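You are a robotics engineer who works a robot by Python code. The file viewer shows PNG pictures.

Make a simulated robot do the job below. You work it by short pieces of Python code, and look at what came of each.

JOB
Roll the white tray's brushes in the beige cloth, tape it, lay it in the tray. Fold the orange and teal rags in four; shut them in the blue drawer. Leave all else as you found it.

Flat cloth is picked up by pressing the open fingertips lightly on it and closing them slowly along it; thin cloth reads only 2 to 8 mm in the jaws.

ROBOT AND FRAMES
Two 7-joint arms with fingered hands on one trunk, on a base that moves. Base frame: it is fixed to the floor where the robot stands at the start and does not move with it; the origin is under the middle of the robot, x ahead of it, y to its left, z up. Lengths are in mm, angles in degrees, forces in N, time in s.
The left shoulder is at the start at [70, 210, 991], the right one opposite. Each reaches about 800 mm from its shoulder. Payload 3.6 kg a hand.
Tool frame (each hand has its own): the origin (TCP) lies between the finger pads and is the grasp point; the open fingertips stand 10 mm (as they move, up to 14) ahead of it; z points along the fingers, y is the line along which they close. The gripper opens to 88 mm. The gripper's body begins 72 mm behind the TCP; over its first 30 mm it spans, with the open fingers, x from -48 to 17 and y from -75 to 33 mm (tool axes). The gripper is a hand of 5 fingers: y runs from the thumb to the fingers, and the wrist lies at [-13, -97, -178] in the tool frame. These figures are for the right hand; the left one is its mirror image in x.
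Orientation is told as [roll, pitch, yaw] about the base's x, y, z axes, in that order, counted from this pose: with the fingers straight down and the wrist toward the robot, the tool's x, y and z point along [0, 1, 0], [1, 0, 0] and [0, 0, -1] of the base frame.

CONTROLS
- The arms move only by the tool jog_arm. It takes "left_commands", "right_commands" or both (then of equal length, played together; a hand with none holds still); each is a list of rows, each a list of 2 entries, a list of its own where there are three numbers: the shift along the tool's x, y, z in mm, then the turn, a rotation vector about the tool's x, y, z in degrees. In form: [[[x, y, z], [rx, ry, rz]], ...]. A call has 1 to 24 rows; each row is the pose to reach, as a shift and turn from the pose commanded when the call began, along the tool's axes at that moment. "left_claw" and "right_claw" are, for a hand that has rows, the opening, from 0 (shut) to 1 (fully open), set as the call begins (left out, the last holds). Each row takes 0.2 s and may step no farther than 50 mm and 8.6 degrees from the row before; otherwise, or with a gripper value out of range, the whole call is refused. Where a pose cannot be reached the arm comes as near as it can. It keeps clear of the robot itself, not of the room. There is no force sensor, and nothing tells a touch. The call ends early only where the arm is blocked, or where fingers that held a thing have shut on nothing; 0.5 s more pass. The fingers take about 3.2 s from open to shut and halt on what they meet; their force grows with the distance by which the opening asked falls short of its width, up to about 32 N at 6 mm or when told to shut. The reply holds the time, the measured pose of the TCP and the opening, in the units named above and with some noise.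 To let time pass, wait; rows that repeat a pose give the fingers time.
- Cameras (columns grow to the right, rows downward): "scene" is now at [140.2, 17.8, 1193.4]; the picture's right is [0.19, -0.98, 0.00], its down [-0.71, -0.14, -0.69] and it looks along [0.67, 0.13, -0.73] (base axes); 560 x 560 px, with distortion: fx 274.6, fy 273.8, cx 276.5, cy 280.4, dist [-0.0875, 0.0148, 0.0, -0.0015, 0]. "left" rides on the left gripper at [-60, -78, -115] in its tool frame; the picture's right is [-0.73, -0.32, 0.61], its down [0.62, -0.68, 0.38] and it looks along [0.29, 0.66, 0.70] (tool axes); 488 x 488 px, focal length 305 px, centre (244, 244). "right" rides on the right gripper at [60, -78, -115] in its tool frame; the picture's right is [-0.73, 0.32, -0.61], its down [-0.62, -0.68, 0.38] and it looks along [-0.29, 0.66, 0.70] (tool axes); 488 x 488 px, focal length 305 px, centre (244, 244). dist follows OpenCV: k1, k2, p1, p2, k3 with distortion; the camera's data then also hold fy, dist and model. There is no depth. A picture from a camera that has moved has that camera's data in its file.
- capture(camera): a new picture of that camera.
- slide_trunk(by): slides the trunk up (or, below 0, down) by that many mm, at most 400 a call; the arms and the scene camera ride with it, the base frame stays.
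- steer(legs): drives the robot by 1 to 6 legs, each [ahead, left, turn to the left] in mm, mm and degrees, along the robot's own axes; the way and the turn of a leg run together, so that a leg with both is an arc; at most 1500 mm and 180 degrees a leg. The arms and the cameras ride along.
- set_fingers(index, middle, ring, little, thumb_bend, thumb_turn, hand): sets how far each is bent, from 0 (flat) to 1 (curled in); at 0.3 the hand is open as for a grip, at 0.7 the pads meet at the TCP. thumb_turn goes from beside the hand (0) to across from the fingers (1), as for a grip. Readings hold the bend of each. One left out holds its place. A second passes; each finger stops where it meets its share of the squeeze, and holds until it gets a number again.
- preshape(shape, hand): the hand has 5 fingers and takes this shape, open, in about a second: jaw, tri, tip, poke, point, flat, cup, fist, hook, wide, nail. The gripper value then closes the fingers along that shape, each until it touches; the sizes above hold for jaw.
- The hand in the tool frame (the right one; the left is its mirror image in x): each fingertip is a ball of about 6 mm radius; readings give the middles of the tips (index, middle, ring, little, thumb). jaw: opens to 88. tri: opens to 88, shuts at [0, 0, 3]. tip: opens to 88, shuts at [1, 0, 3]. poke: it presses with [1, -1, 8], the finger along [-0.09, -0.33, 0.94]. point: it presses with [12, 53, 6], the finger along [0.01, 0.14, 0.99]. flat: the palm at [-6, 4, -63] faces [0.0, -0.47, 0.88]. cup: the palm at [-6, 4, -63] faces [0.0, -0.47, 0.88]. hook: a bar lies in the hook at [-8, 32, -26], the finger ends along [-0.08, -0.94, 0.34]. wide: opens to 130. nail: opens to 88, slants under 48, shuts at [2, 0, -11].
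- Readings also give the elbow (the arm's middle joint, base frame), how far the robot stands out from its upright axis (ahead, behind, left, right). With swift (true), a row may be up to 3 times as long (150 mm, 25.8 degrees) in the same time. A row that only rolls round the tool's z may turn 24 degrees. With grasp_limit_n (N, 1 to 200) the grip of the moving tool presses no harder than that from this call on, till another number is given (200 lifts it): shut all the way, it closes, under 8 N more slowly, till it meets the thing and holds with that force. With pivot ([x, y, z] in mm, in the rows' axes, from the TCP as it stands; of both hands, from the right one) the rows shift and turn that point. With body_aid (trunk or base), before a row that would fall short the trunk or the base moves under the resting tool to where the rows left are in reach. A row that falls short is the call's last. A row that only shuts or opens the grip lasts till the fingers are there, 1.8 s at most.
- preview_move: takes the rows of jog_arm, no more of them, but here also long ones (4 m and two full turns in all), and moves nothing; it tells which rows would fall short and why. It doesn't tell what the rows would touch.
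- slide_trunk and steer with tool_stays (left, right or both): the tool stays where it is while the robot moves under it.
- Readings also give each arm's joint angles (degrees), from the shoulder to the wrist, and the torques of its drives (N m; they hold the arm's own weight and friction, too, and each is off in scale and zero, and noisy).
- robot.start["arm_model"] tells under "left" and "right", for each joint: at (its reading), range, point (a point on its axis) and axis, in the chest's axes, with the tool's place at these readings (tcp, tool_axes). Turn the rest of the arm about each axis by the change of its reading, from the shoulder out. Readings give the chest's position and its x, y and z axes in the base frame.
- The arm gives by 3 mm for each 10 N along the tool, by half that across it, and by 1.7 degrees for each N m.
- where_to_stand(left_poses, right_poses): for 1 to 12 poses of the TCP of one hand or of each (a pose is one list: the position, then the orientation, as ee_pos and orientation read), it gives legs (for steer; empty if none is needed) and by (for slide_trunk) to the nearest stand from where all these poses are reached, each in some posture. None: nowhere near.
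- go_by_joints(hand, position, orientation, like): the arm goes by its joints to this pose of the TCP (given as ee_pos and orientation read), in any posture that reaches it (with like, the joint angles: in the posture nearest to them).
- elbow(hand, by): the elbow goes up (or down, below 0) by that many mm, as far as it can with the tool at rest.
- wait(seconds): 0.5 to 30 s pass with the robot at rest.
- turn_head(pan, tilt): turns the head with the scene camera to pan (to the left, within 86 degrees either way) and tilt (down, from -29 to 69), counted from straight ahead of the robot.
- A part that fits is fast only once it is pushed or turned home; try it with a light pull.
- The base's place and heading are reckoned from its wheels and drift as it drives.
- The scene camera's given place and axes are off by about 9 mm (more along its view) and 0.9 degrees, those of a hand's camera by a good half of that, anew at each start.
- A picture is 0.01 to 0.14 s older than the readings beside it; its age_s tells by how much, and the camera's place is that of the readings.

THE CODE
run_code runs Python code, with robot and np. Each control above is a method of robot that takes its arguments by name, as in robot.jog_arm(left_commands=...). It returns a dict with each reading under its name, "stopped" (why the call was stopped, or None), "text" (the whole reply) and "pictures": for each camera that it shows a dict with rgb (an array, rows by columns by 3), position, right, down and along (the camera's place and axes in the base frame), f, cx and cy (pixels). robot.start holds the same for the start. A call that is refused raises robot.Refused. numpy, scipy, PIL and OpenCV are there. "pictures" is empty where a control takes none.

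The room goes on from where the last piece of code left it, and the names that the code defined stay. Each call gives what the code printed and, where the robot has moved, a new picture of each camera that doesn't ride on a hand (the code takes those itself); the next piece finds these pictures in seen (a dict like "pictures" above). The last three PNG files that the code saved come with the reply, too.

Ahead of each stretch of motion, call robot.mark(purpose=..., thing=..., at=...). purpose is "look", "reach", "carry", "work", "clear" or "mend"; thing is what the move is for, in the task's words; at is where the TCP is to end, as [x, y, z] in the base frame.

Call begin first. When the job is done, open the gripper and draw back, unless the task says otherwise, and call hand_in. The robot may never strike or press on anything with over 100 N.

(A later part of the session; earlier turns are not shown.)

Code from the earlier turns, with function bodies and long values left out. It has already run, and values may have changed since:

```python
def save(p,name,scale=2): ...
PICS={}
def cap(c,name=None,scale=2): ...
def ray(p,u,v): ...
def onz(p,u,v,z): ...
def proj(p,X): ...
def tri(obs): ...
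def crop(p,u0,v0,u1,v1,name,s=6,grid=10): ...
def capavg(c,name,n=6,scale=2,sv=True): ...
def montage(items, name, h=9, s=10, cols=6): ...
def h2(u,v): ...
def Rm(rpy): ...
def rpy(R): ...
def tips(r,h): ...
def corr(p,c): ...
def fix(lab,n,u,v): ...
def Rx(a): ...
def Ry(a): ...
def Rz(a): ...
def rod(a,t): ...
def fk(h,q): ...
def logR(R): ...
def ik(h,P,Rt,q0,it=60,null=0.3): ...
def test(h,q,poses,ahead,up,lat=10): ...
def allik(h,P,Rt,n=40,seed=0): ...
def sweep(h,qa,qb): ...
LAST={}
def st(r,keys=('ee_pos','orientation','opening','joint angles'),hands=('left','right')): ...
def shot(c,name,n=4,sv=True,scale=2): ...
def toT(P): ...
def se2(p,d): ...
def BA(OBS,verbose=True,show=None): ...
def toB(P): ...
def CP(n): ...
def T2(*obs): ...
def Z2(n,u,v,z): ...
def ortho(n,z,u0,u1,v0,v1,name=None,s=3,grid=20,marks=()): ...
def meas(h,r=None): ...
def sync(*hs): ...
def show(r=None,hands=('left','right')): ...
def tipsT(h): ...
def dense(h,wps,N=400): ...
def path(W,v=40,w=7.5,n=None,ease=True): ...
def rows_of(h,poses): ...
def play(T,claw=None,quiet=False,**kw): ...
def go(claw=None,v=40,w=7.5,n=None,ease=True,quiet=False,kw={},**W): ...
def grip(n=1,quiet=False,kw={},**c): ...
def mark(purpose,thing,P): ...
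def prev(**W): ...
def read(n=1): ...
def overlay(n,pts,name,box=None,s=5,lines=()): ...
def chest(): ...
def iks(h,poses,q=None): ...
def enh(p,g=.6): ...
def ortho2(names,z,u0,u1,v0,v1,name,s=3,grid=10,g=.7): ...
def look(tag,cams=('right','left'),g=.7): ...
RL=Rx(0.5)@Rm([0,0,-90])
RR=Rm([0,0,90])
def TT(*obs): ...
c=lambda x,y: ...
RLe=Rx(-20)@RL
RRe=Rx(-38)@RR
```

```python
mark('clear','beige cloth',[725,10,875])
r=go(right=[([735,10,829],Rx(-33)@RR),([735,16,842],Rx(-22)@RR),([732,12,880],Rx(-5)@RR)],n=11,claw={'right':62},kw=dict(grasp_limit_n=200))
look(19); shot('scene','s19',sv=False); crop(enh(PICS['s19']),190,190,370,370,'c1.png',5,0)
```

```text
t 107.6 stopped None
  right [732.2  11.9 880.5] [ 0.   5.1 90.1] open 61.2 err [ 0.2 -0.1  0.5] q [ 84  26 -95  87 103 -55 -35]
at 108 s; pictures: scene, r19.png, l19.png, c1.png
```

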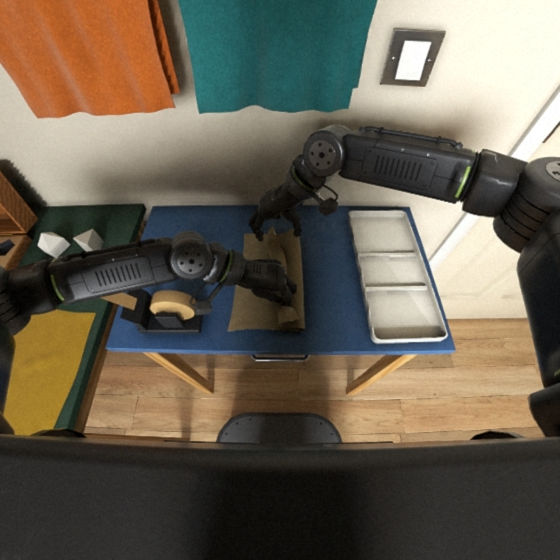

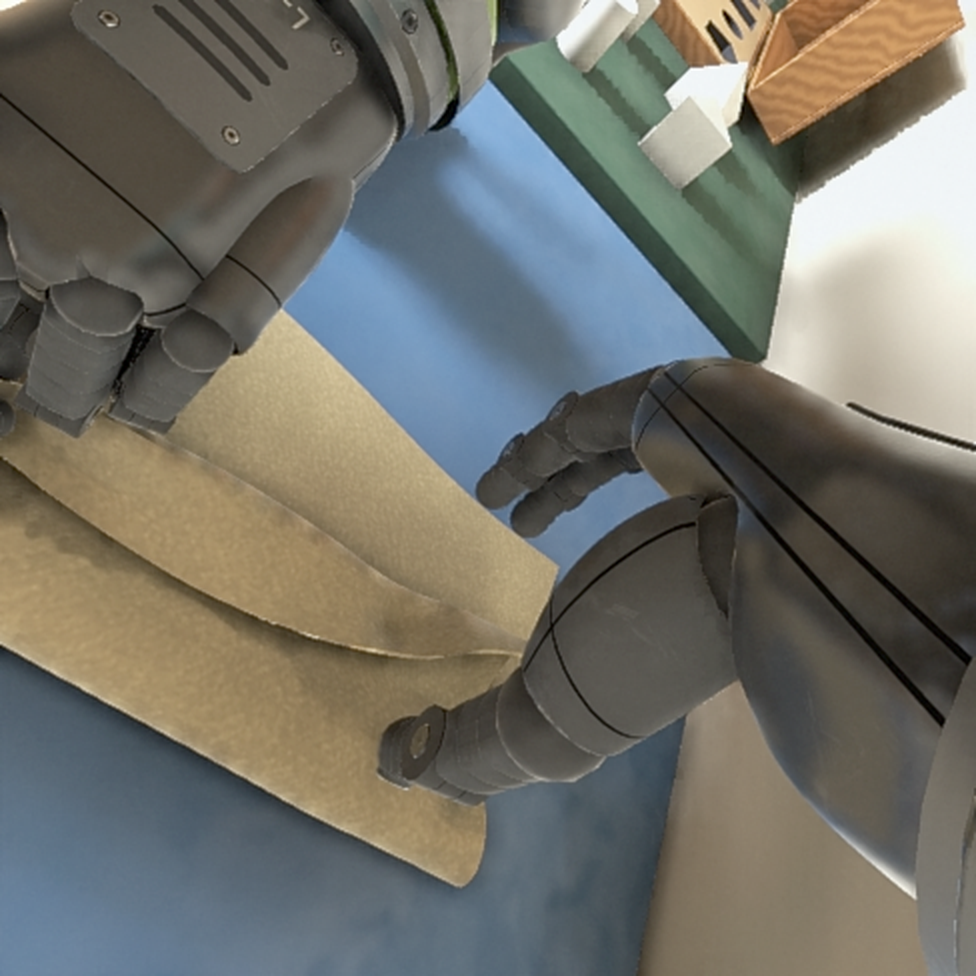

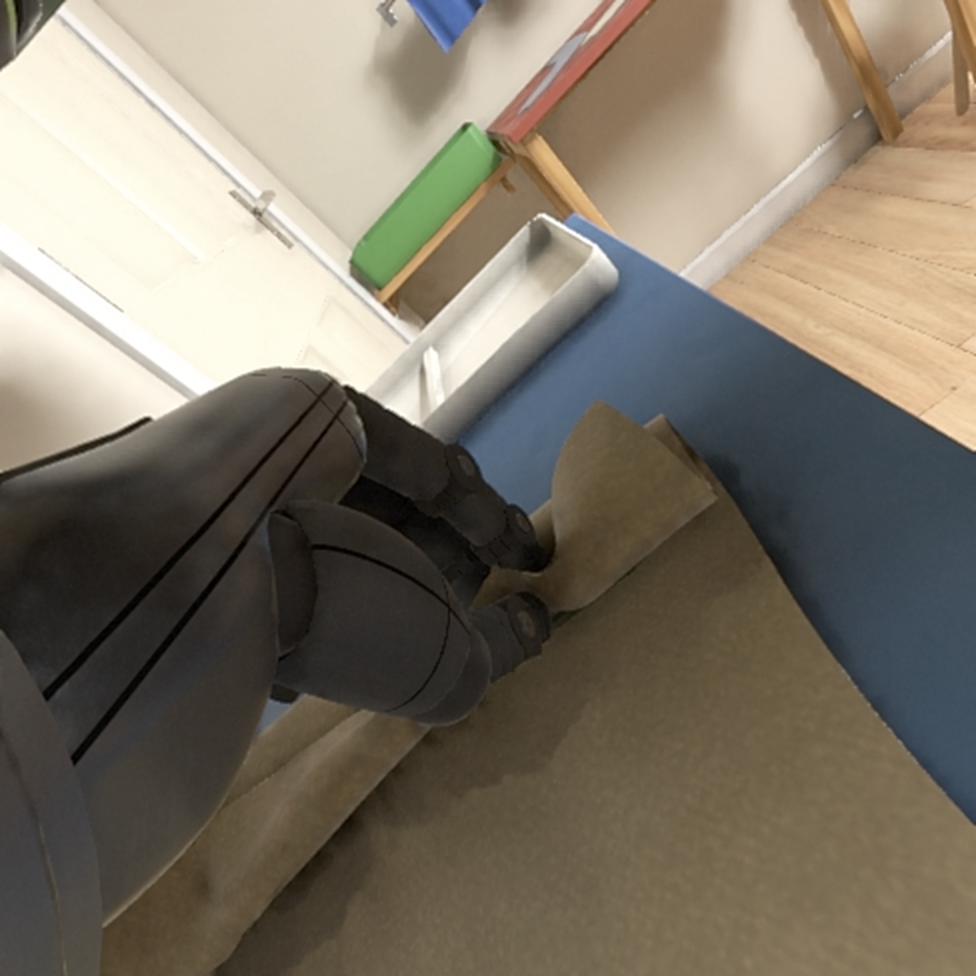

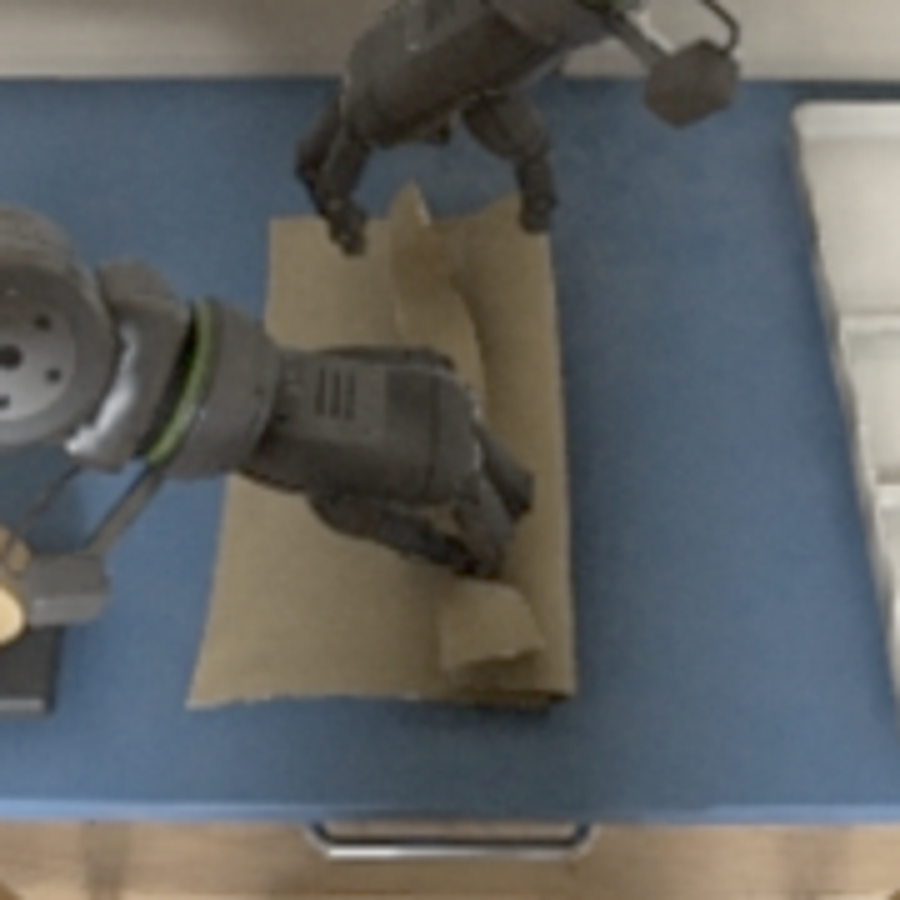

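```python
mark('clear','beige cloth',[612,125,925])
r=go(left=[([607,9,830],Rx(-17)@RL),([606,14,845],Rx(-10)@RL),([606,35,885],Rx(-3)@RL),([612,125,925],RL)],n=16,claw={'left':55},kw=dict(grasp_limit_n=200))
look(20); shot('scene','s20',sv=False); crop(enh(PICS['s20']),190,190,370,370,'c1.png',5,0)
```

```text
t 111.2 stopped None
  left [612.2 124.6 925.4] [  0.2   0.2 -90. ] open 53.3 err [ 0.2 -0.4  0.4] q [ 79  60 -84 124 101 -57 -31]
at 111 s; pictures: scene, r20.png, l20.png, c1.png
```

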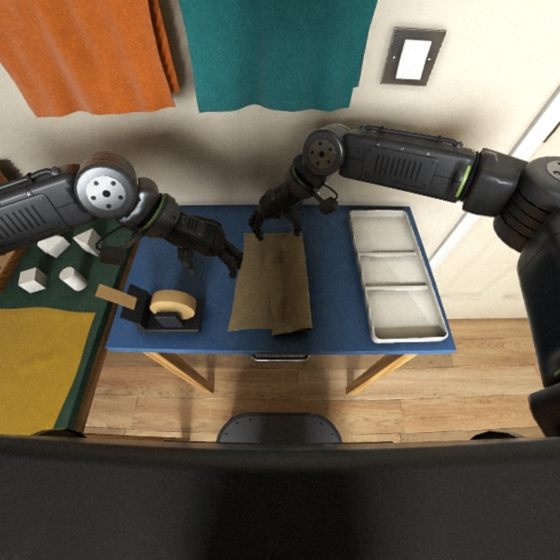

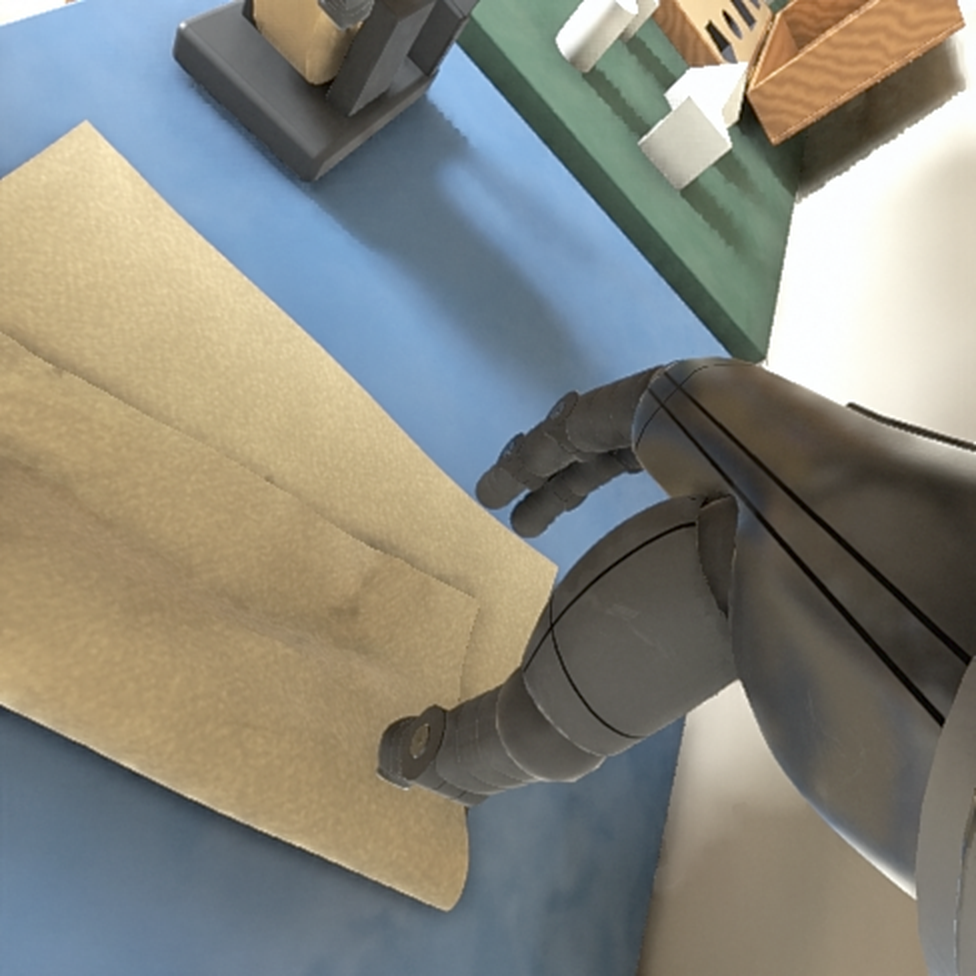

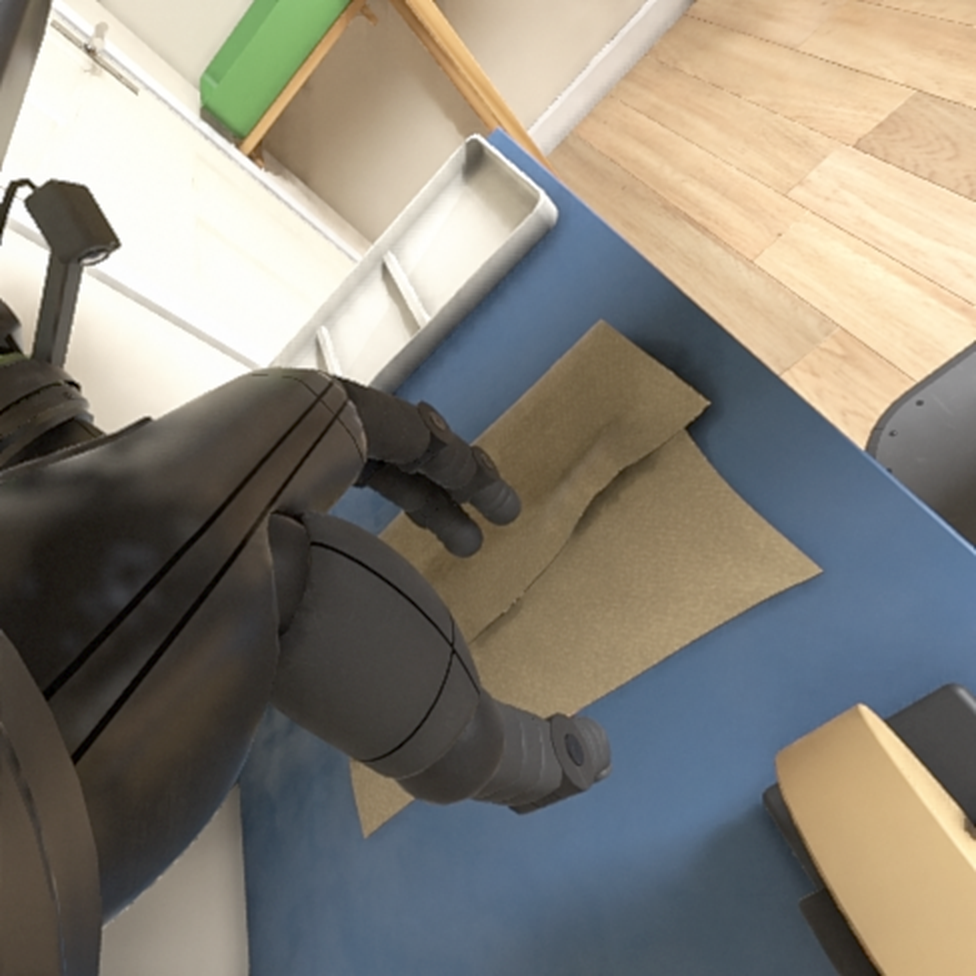

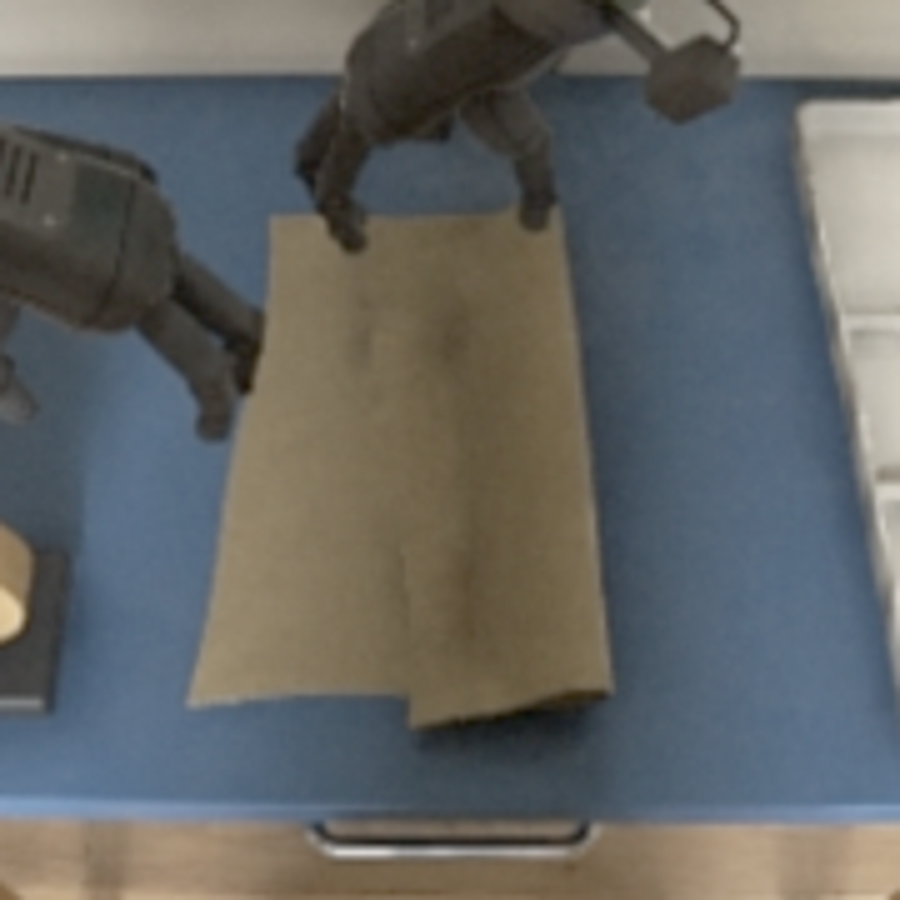

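```python
import time
ortho2(['s20','r20'],812,520,830,-80,130,'c1.png',s=3,g=.8); ortho2(['l20'],806,520,830,-80,130,'c2.png',s=3,g=.8)
```

```text
at 111 s; pictures: c1.png, c2.png
```

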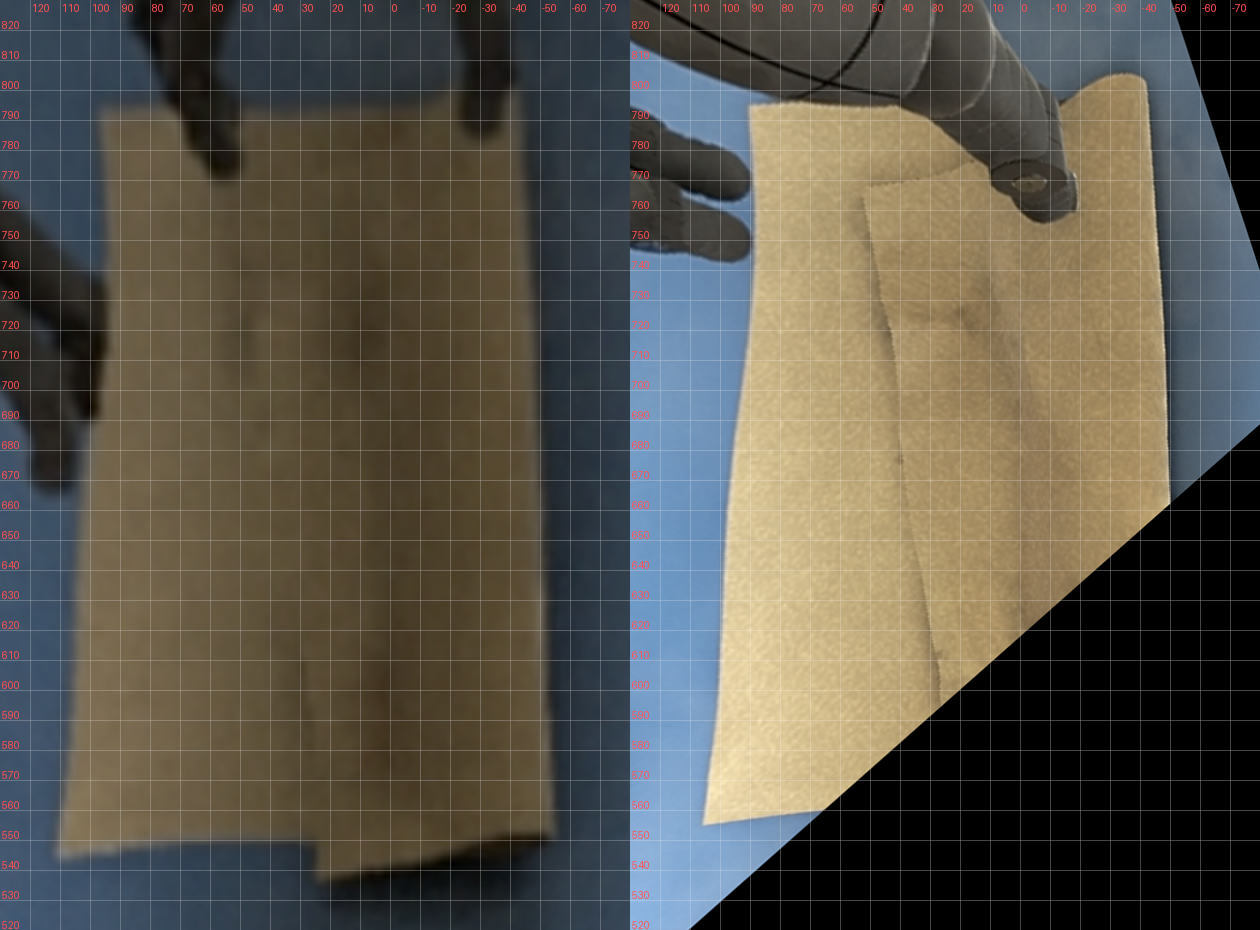

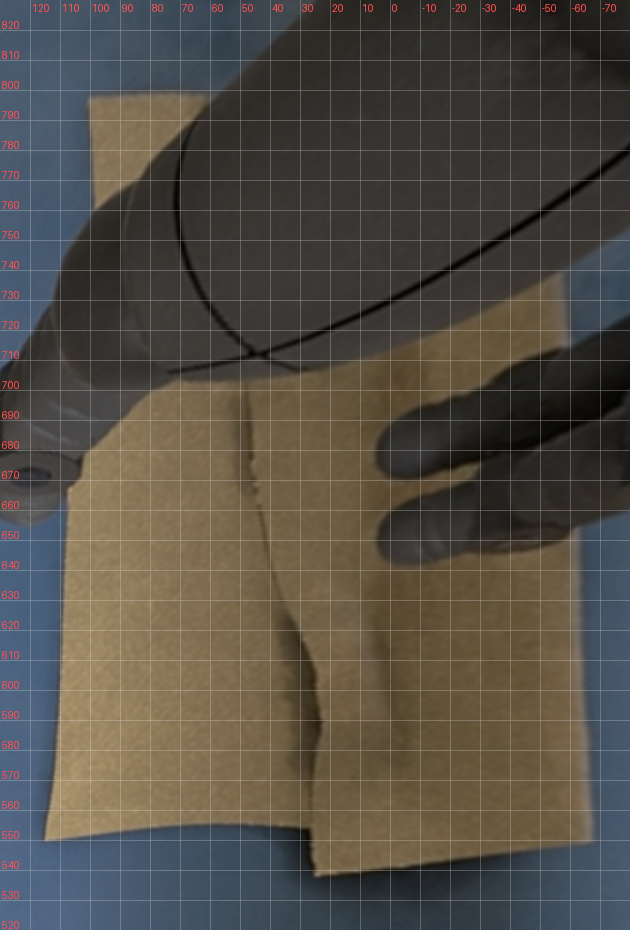

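```python
def tlog(): print('wall',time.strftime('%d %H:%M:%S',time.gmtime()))
RL5=Rx(-4)@Rm([0,0,-90]); RR=Rm([0,0,88])
mark('reach','beige cloth',[682,-20,812])
r=go(right=[([705,-12,868],RR),([684,-20,845],RR),([682,-20,828],RR)],left=[([645,112,900],RL5),([665,95,850],RL5),([668,93,822],RL5)],n=12,claw={'left':10,'right':88})
print(tipsT('right')[[0,1,4]]); print(tipsT('left')[[0,1,4]]);print(toT(LAST['left_elbow']))
r=go(right=[([682,-20,811],RR)],left=[([668,93,809],RL5)],v=6)
print(tipsT('right')[[0,1,4]]); print(tipsT('left')[[0,1,4]])
look(21); tlog()
```

```text
t 115.0 stopped None
  right [682.2 -19.7 828.1] [ 0.   0.  88.1] open 87.7 err [0.2 0.3 0.1] q [ 77  37 -98 101  96 -44 -32]
  left [668.7  92.2 822.3] [ -0.2  -4.1 -90. ] open 10.1 err [ 0.7 -0.8  0.3] q [ 66  48 -86 104  99 -48 -46]
[[676.9  29.6 826.4]
 [691.1  29.8 825.6]
 [681.5 -70.1 826.6]]
[[662.1  81.9 820.2]
 [675.7  80.9 820.2]
 [668.8 103.5 819. ]]
[ 500.7  426.7 1050. ]
t 116.3 stopped None
  right [682.  -19.7 811.7] [ 0.   0.  88.1] open 87.7 err [-0.   0.3  0.7] q [ 76  37 -98 100  95 -42 -33]
  left [668.6  92.7 811.1] [ -0.1  -4.  -90. ] open 10.3 err [ 0.6 -0.3  2.1] q [ 66  47 -87 103 100 -47 -47]
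[[676.6  29.6 810. ]
 [690.8  29.8 809.2]
 [681.2 -70.  810.2]]
[[662.   82.4 808.9]
 [675.6  81.4 809. ]
 [668.7 104.  807.8]]
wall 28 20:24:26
at 116 s; pictures: scene, r21.png, l21.png
```

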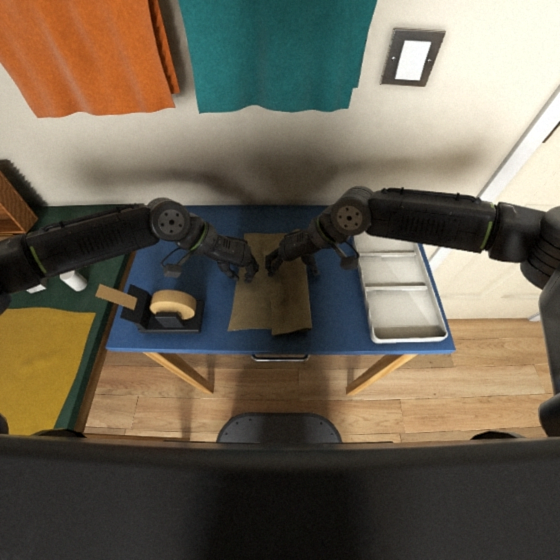

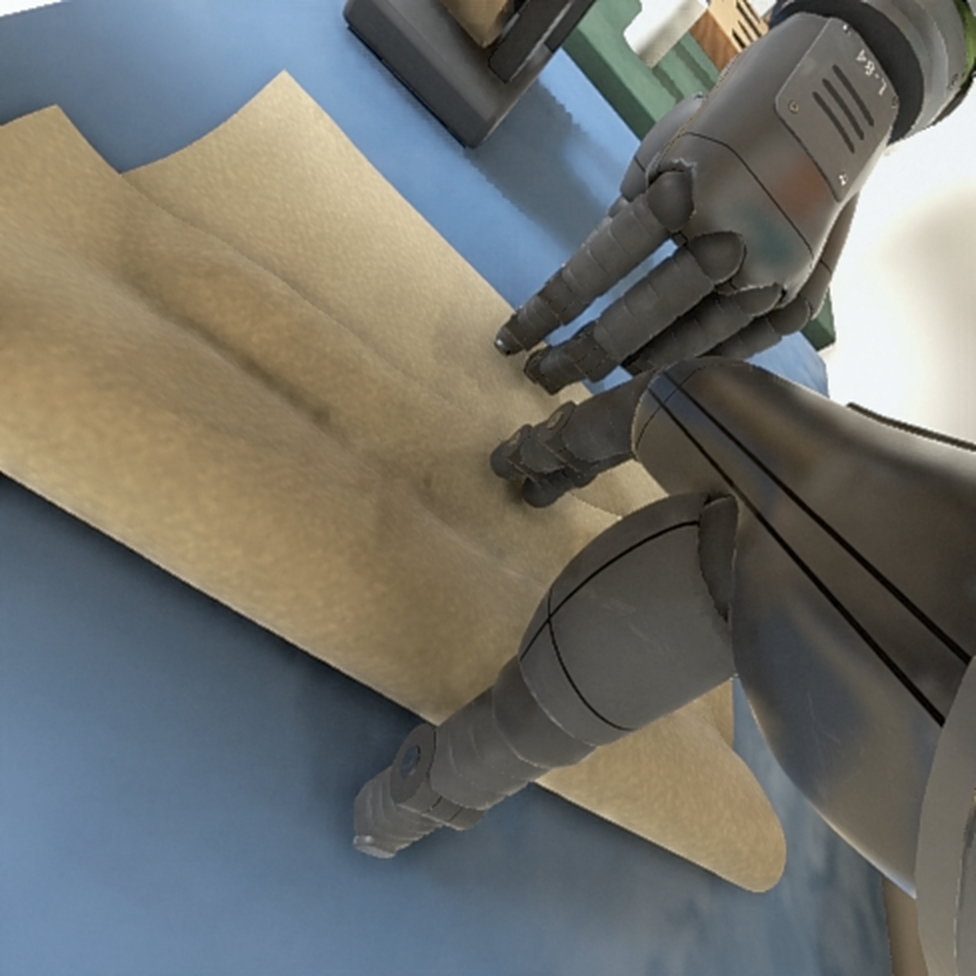

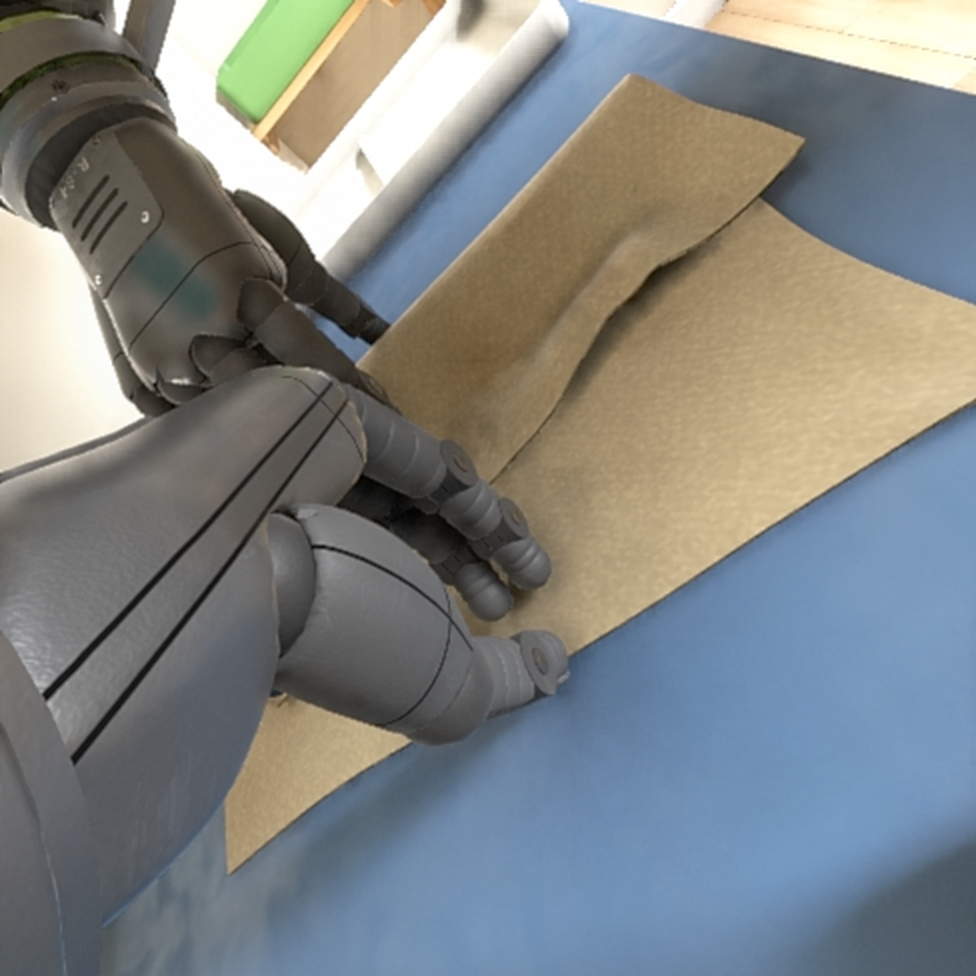

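```python
mark('work','beige cloth',[682,-55,811])
r=go(right=[([682,-55,811],RR)],v=5)
print(tipsT('right')[[0,1,4]])
look(22); shot('scene','s22',sv=False); crop(enh(PICS['s22']),190,190,370,370,'c1.png',5,0); tlog()
```

```text
t 118.8 stopped None
  right [681.7 -54.6 811.6] [ 0.   0.  88.1] open 87.8 err [-0.3  0.4  0.6] q [ 74  42 -97 101  98 -44 -38]
[[ 676.3   -4.6  809.9]
 [ 690.1   -3.9  809.2]
 [ 681.  -104.9  810.1]]
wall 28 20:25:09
at 119 s; pictures: scene, r22.png, l22.png, c1.png
```

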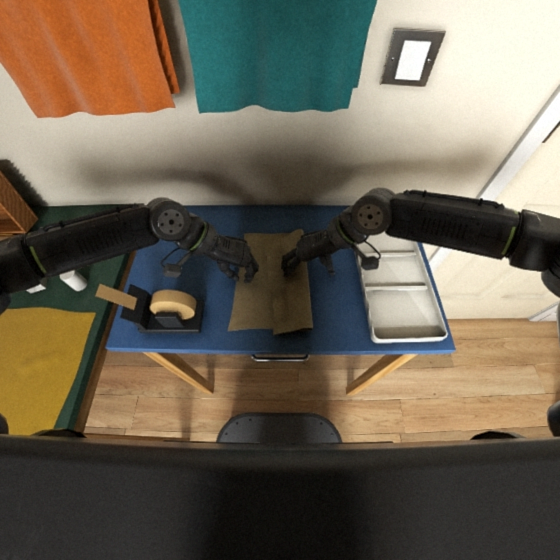

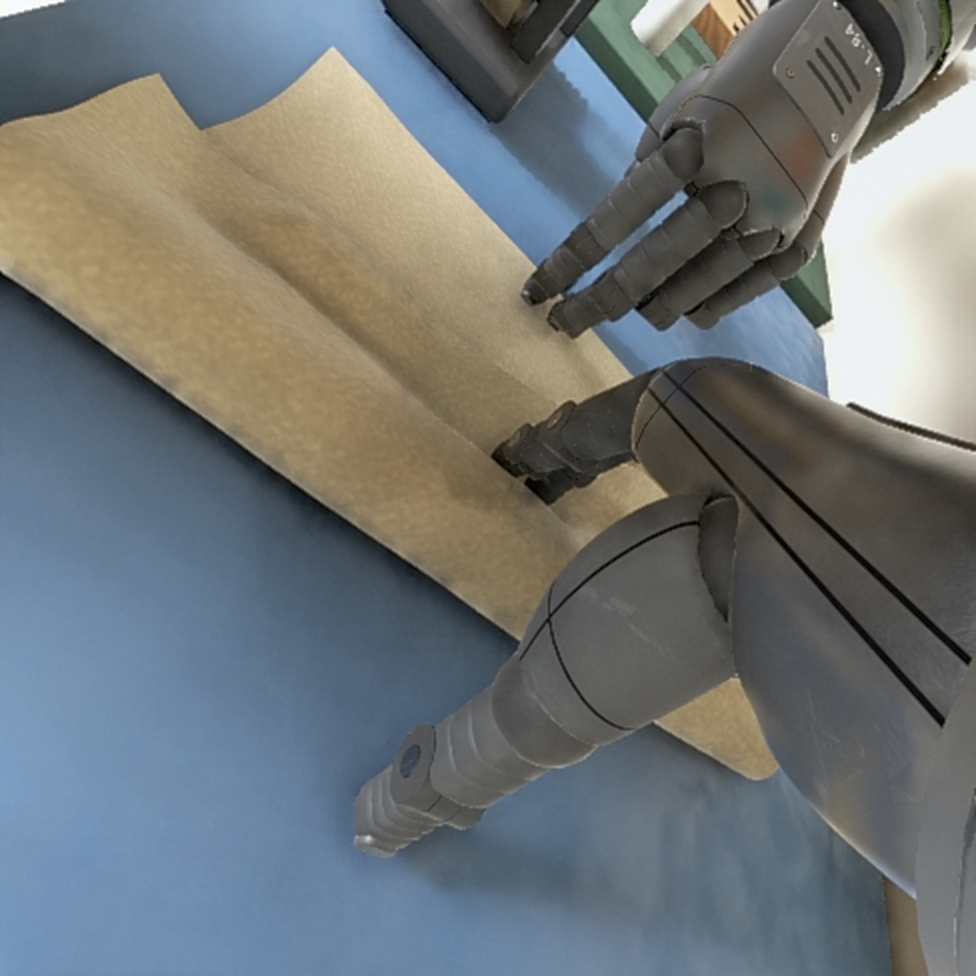

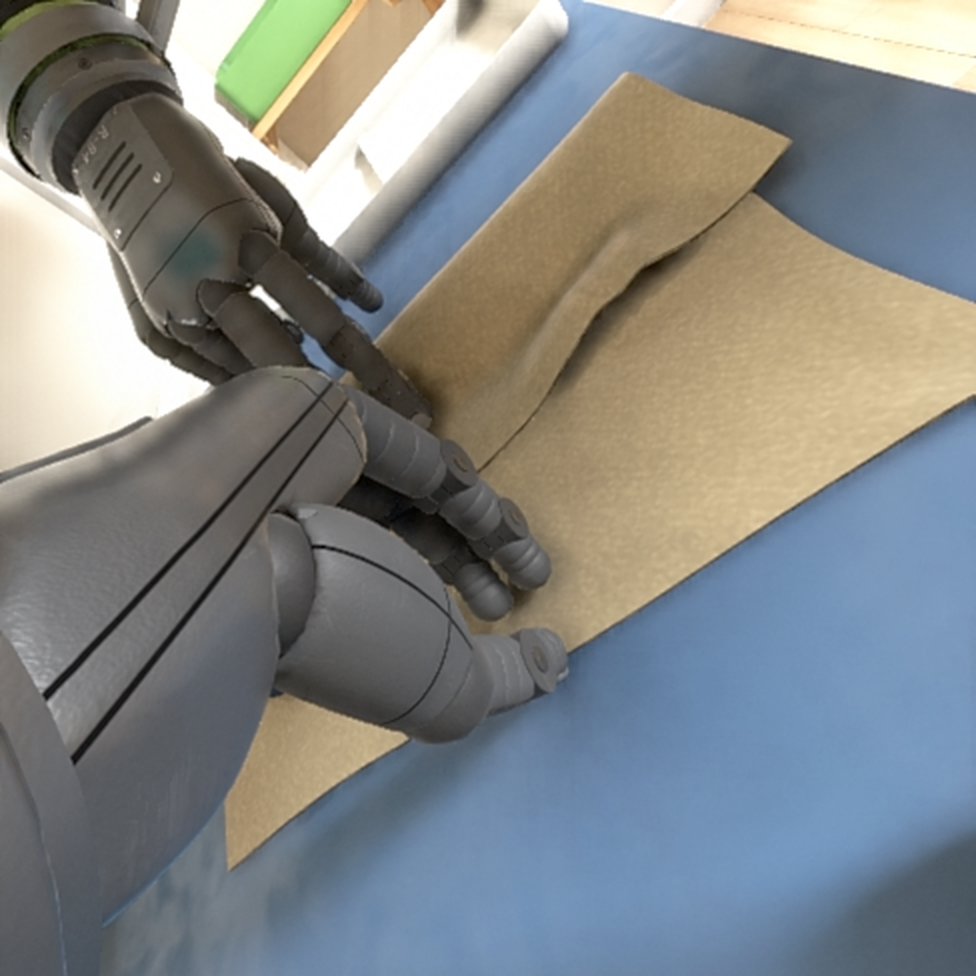

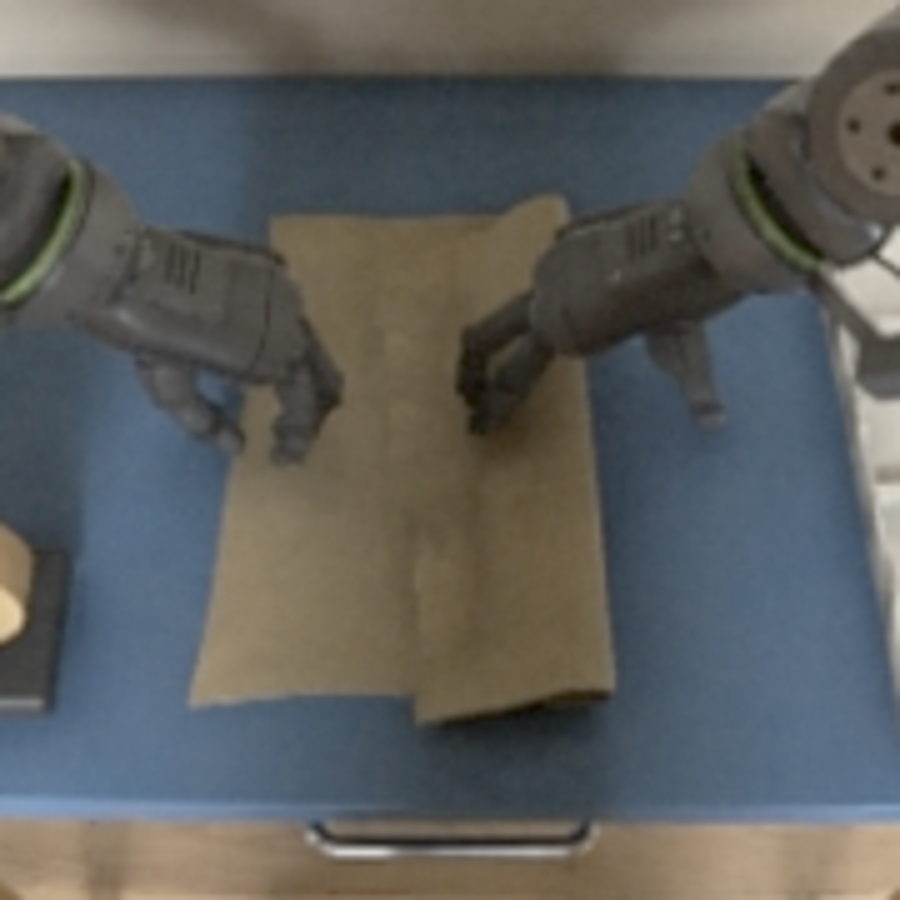

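```python
mark('work','beige cloth',[682,-32,813])
r=go(right=[([682,-33,812.5],RR)],n=9,ease=False,claw={'right':0},kw=dict(grasp_limit_n=8))
print(tipsT('right')[[0,1,4]])
def sc(tag,box=(190,190,370,370)):
    shot('scene','s'+str(tag),sv=False); crop(enh(PICS['s'+str(tag)]),*box,'c1.png',5,0)
look(23); sc(23); tlog()
```

```text
t 121.3 stopped None
  right [681.4 -32.7 813.5] [ 0.   0.  88.1] open 27.2 err [-0.6  0.3  1. ] q [ 76  39 -98 100  96 -43 -35]
[[674.8 -13.  809.3]
 [689.1 -13.3 808.7]
 [681.1 -58.  810.7]]
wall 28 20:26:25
at 123 s; pictures: scene, r23.png, l23.png, c1.png
```

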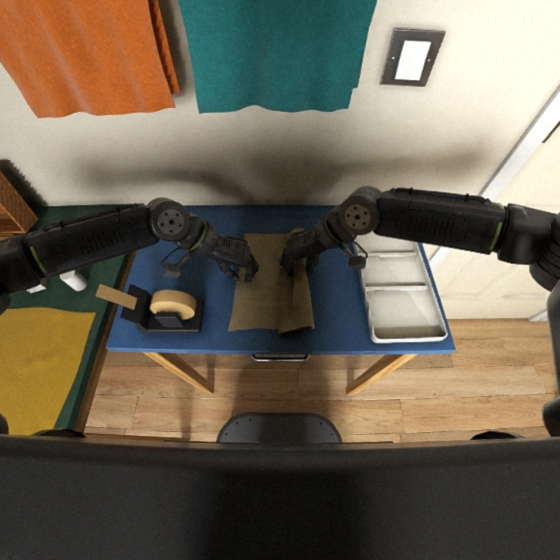

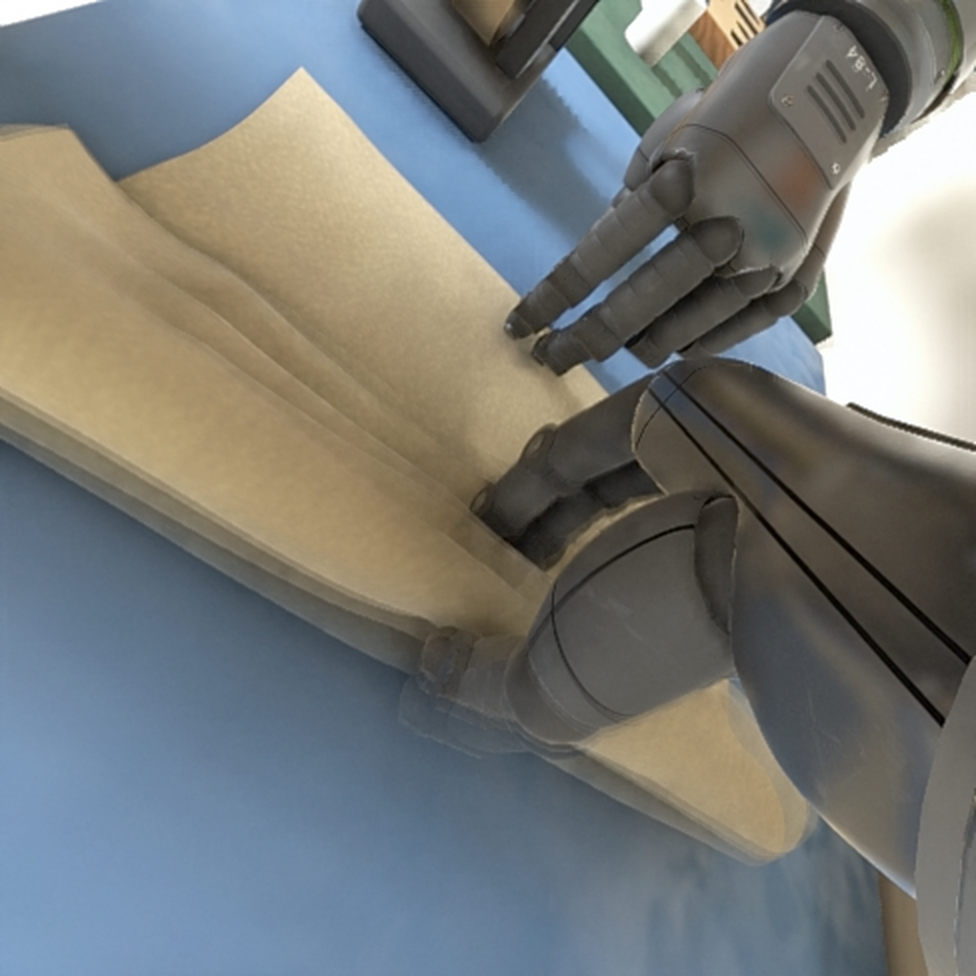

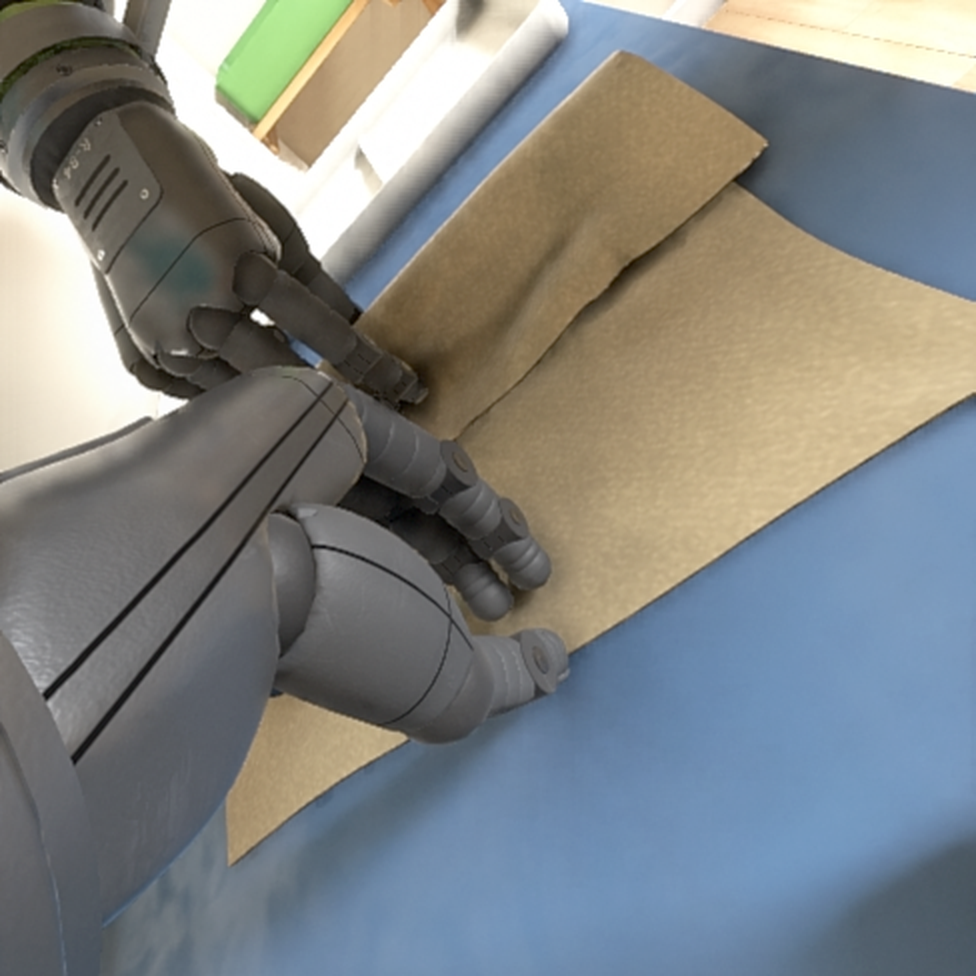

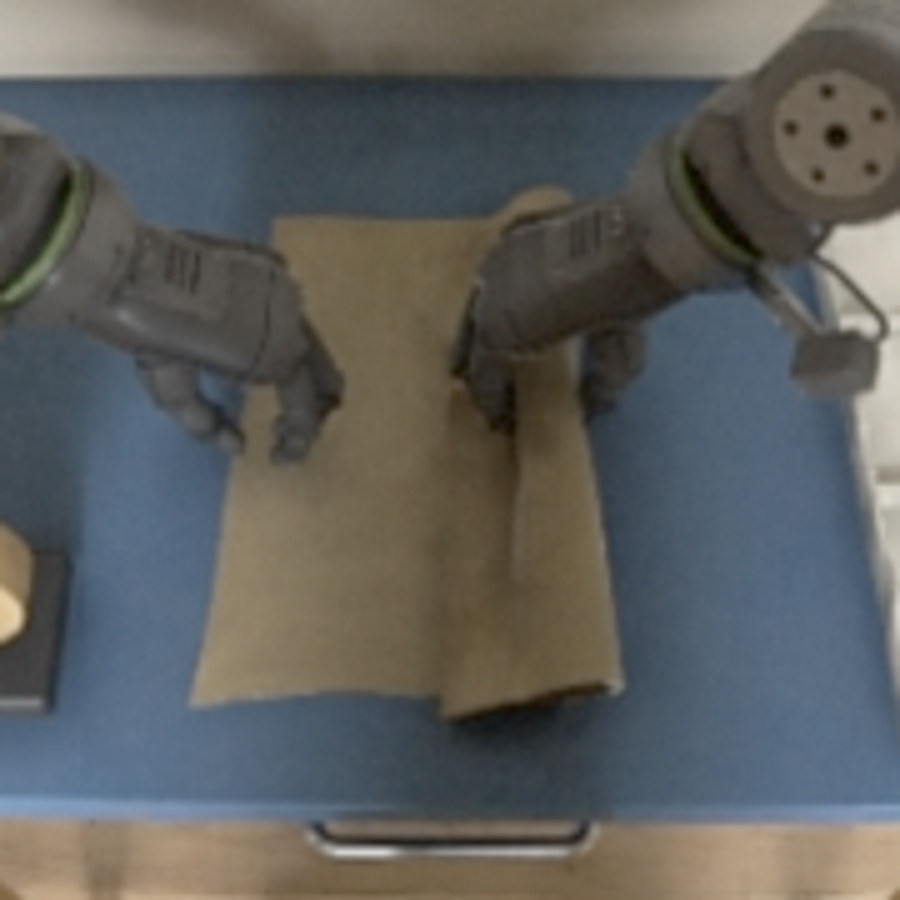

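```python
r=robot.wait(seconds=0.5); show(r,['right']); print(tipsT('right')[[0,1,4]])
look(24); ortho2(['l24','s23'],808,520,830,-80,130,'c1.png',s=3,g=.7); tlog()
```

```text
t 123.6 stopped None
  right [681.2 -32.7 813.6] [ 0.   0.  88.1] open 15.7 err [-0.8  0.3  1.1] q [ 76  39 -98 100  96 -43 -35]
[[674.7 -21.8 810.9]
 [688.9 -21.8 810.2]
 [679.8 -46.1 811.8]]
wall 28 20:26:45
at 124 s; pictures: scene, r24.png, l24.png, c1.png
```

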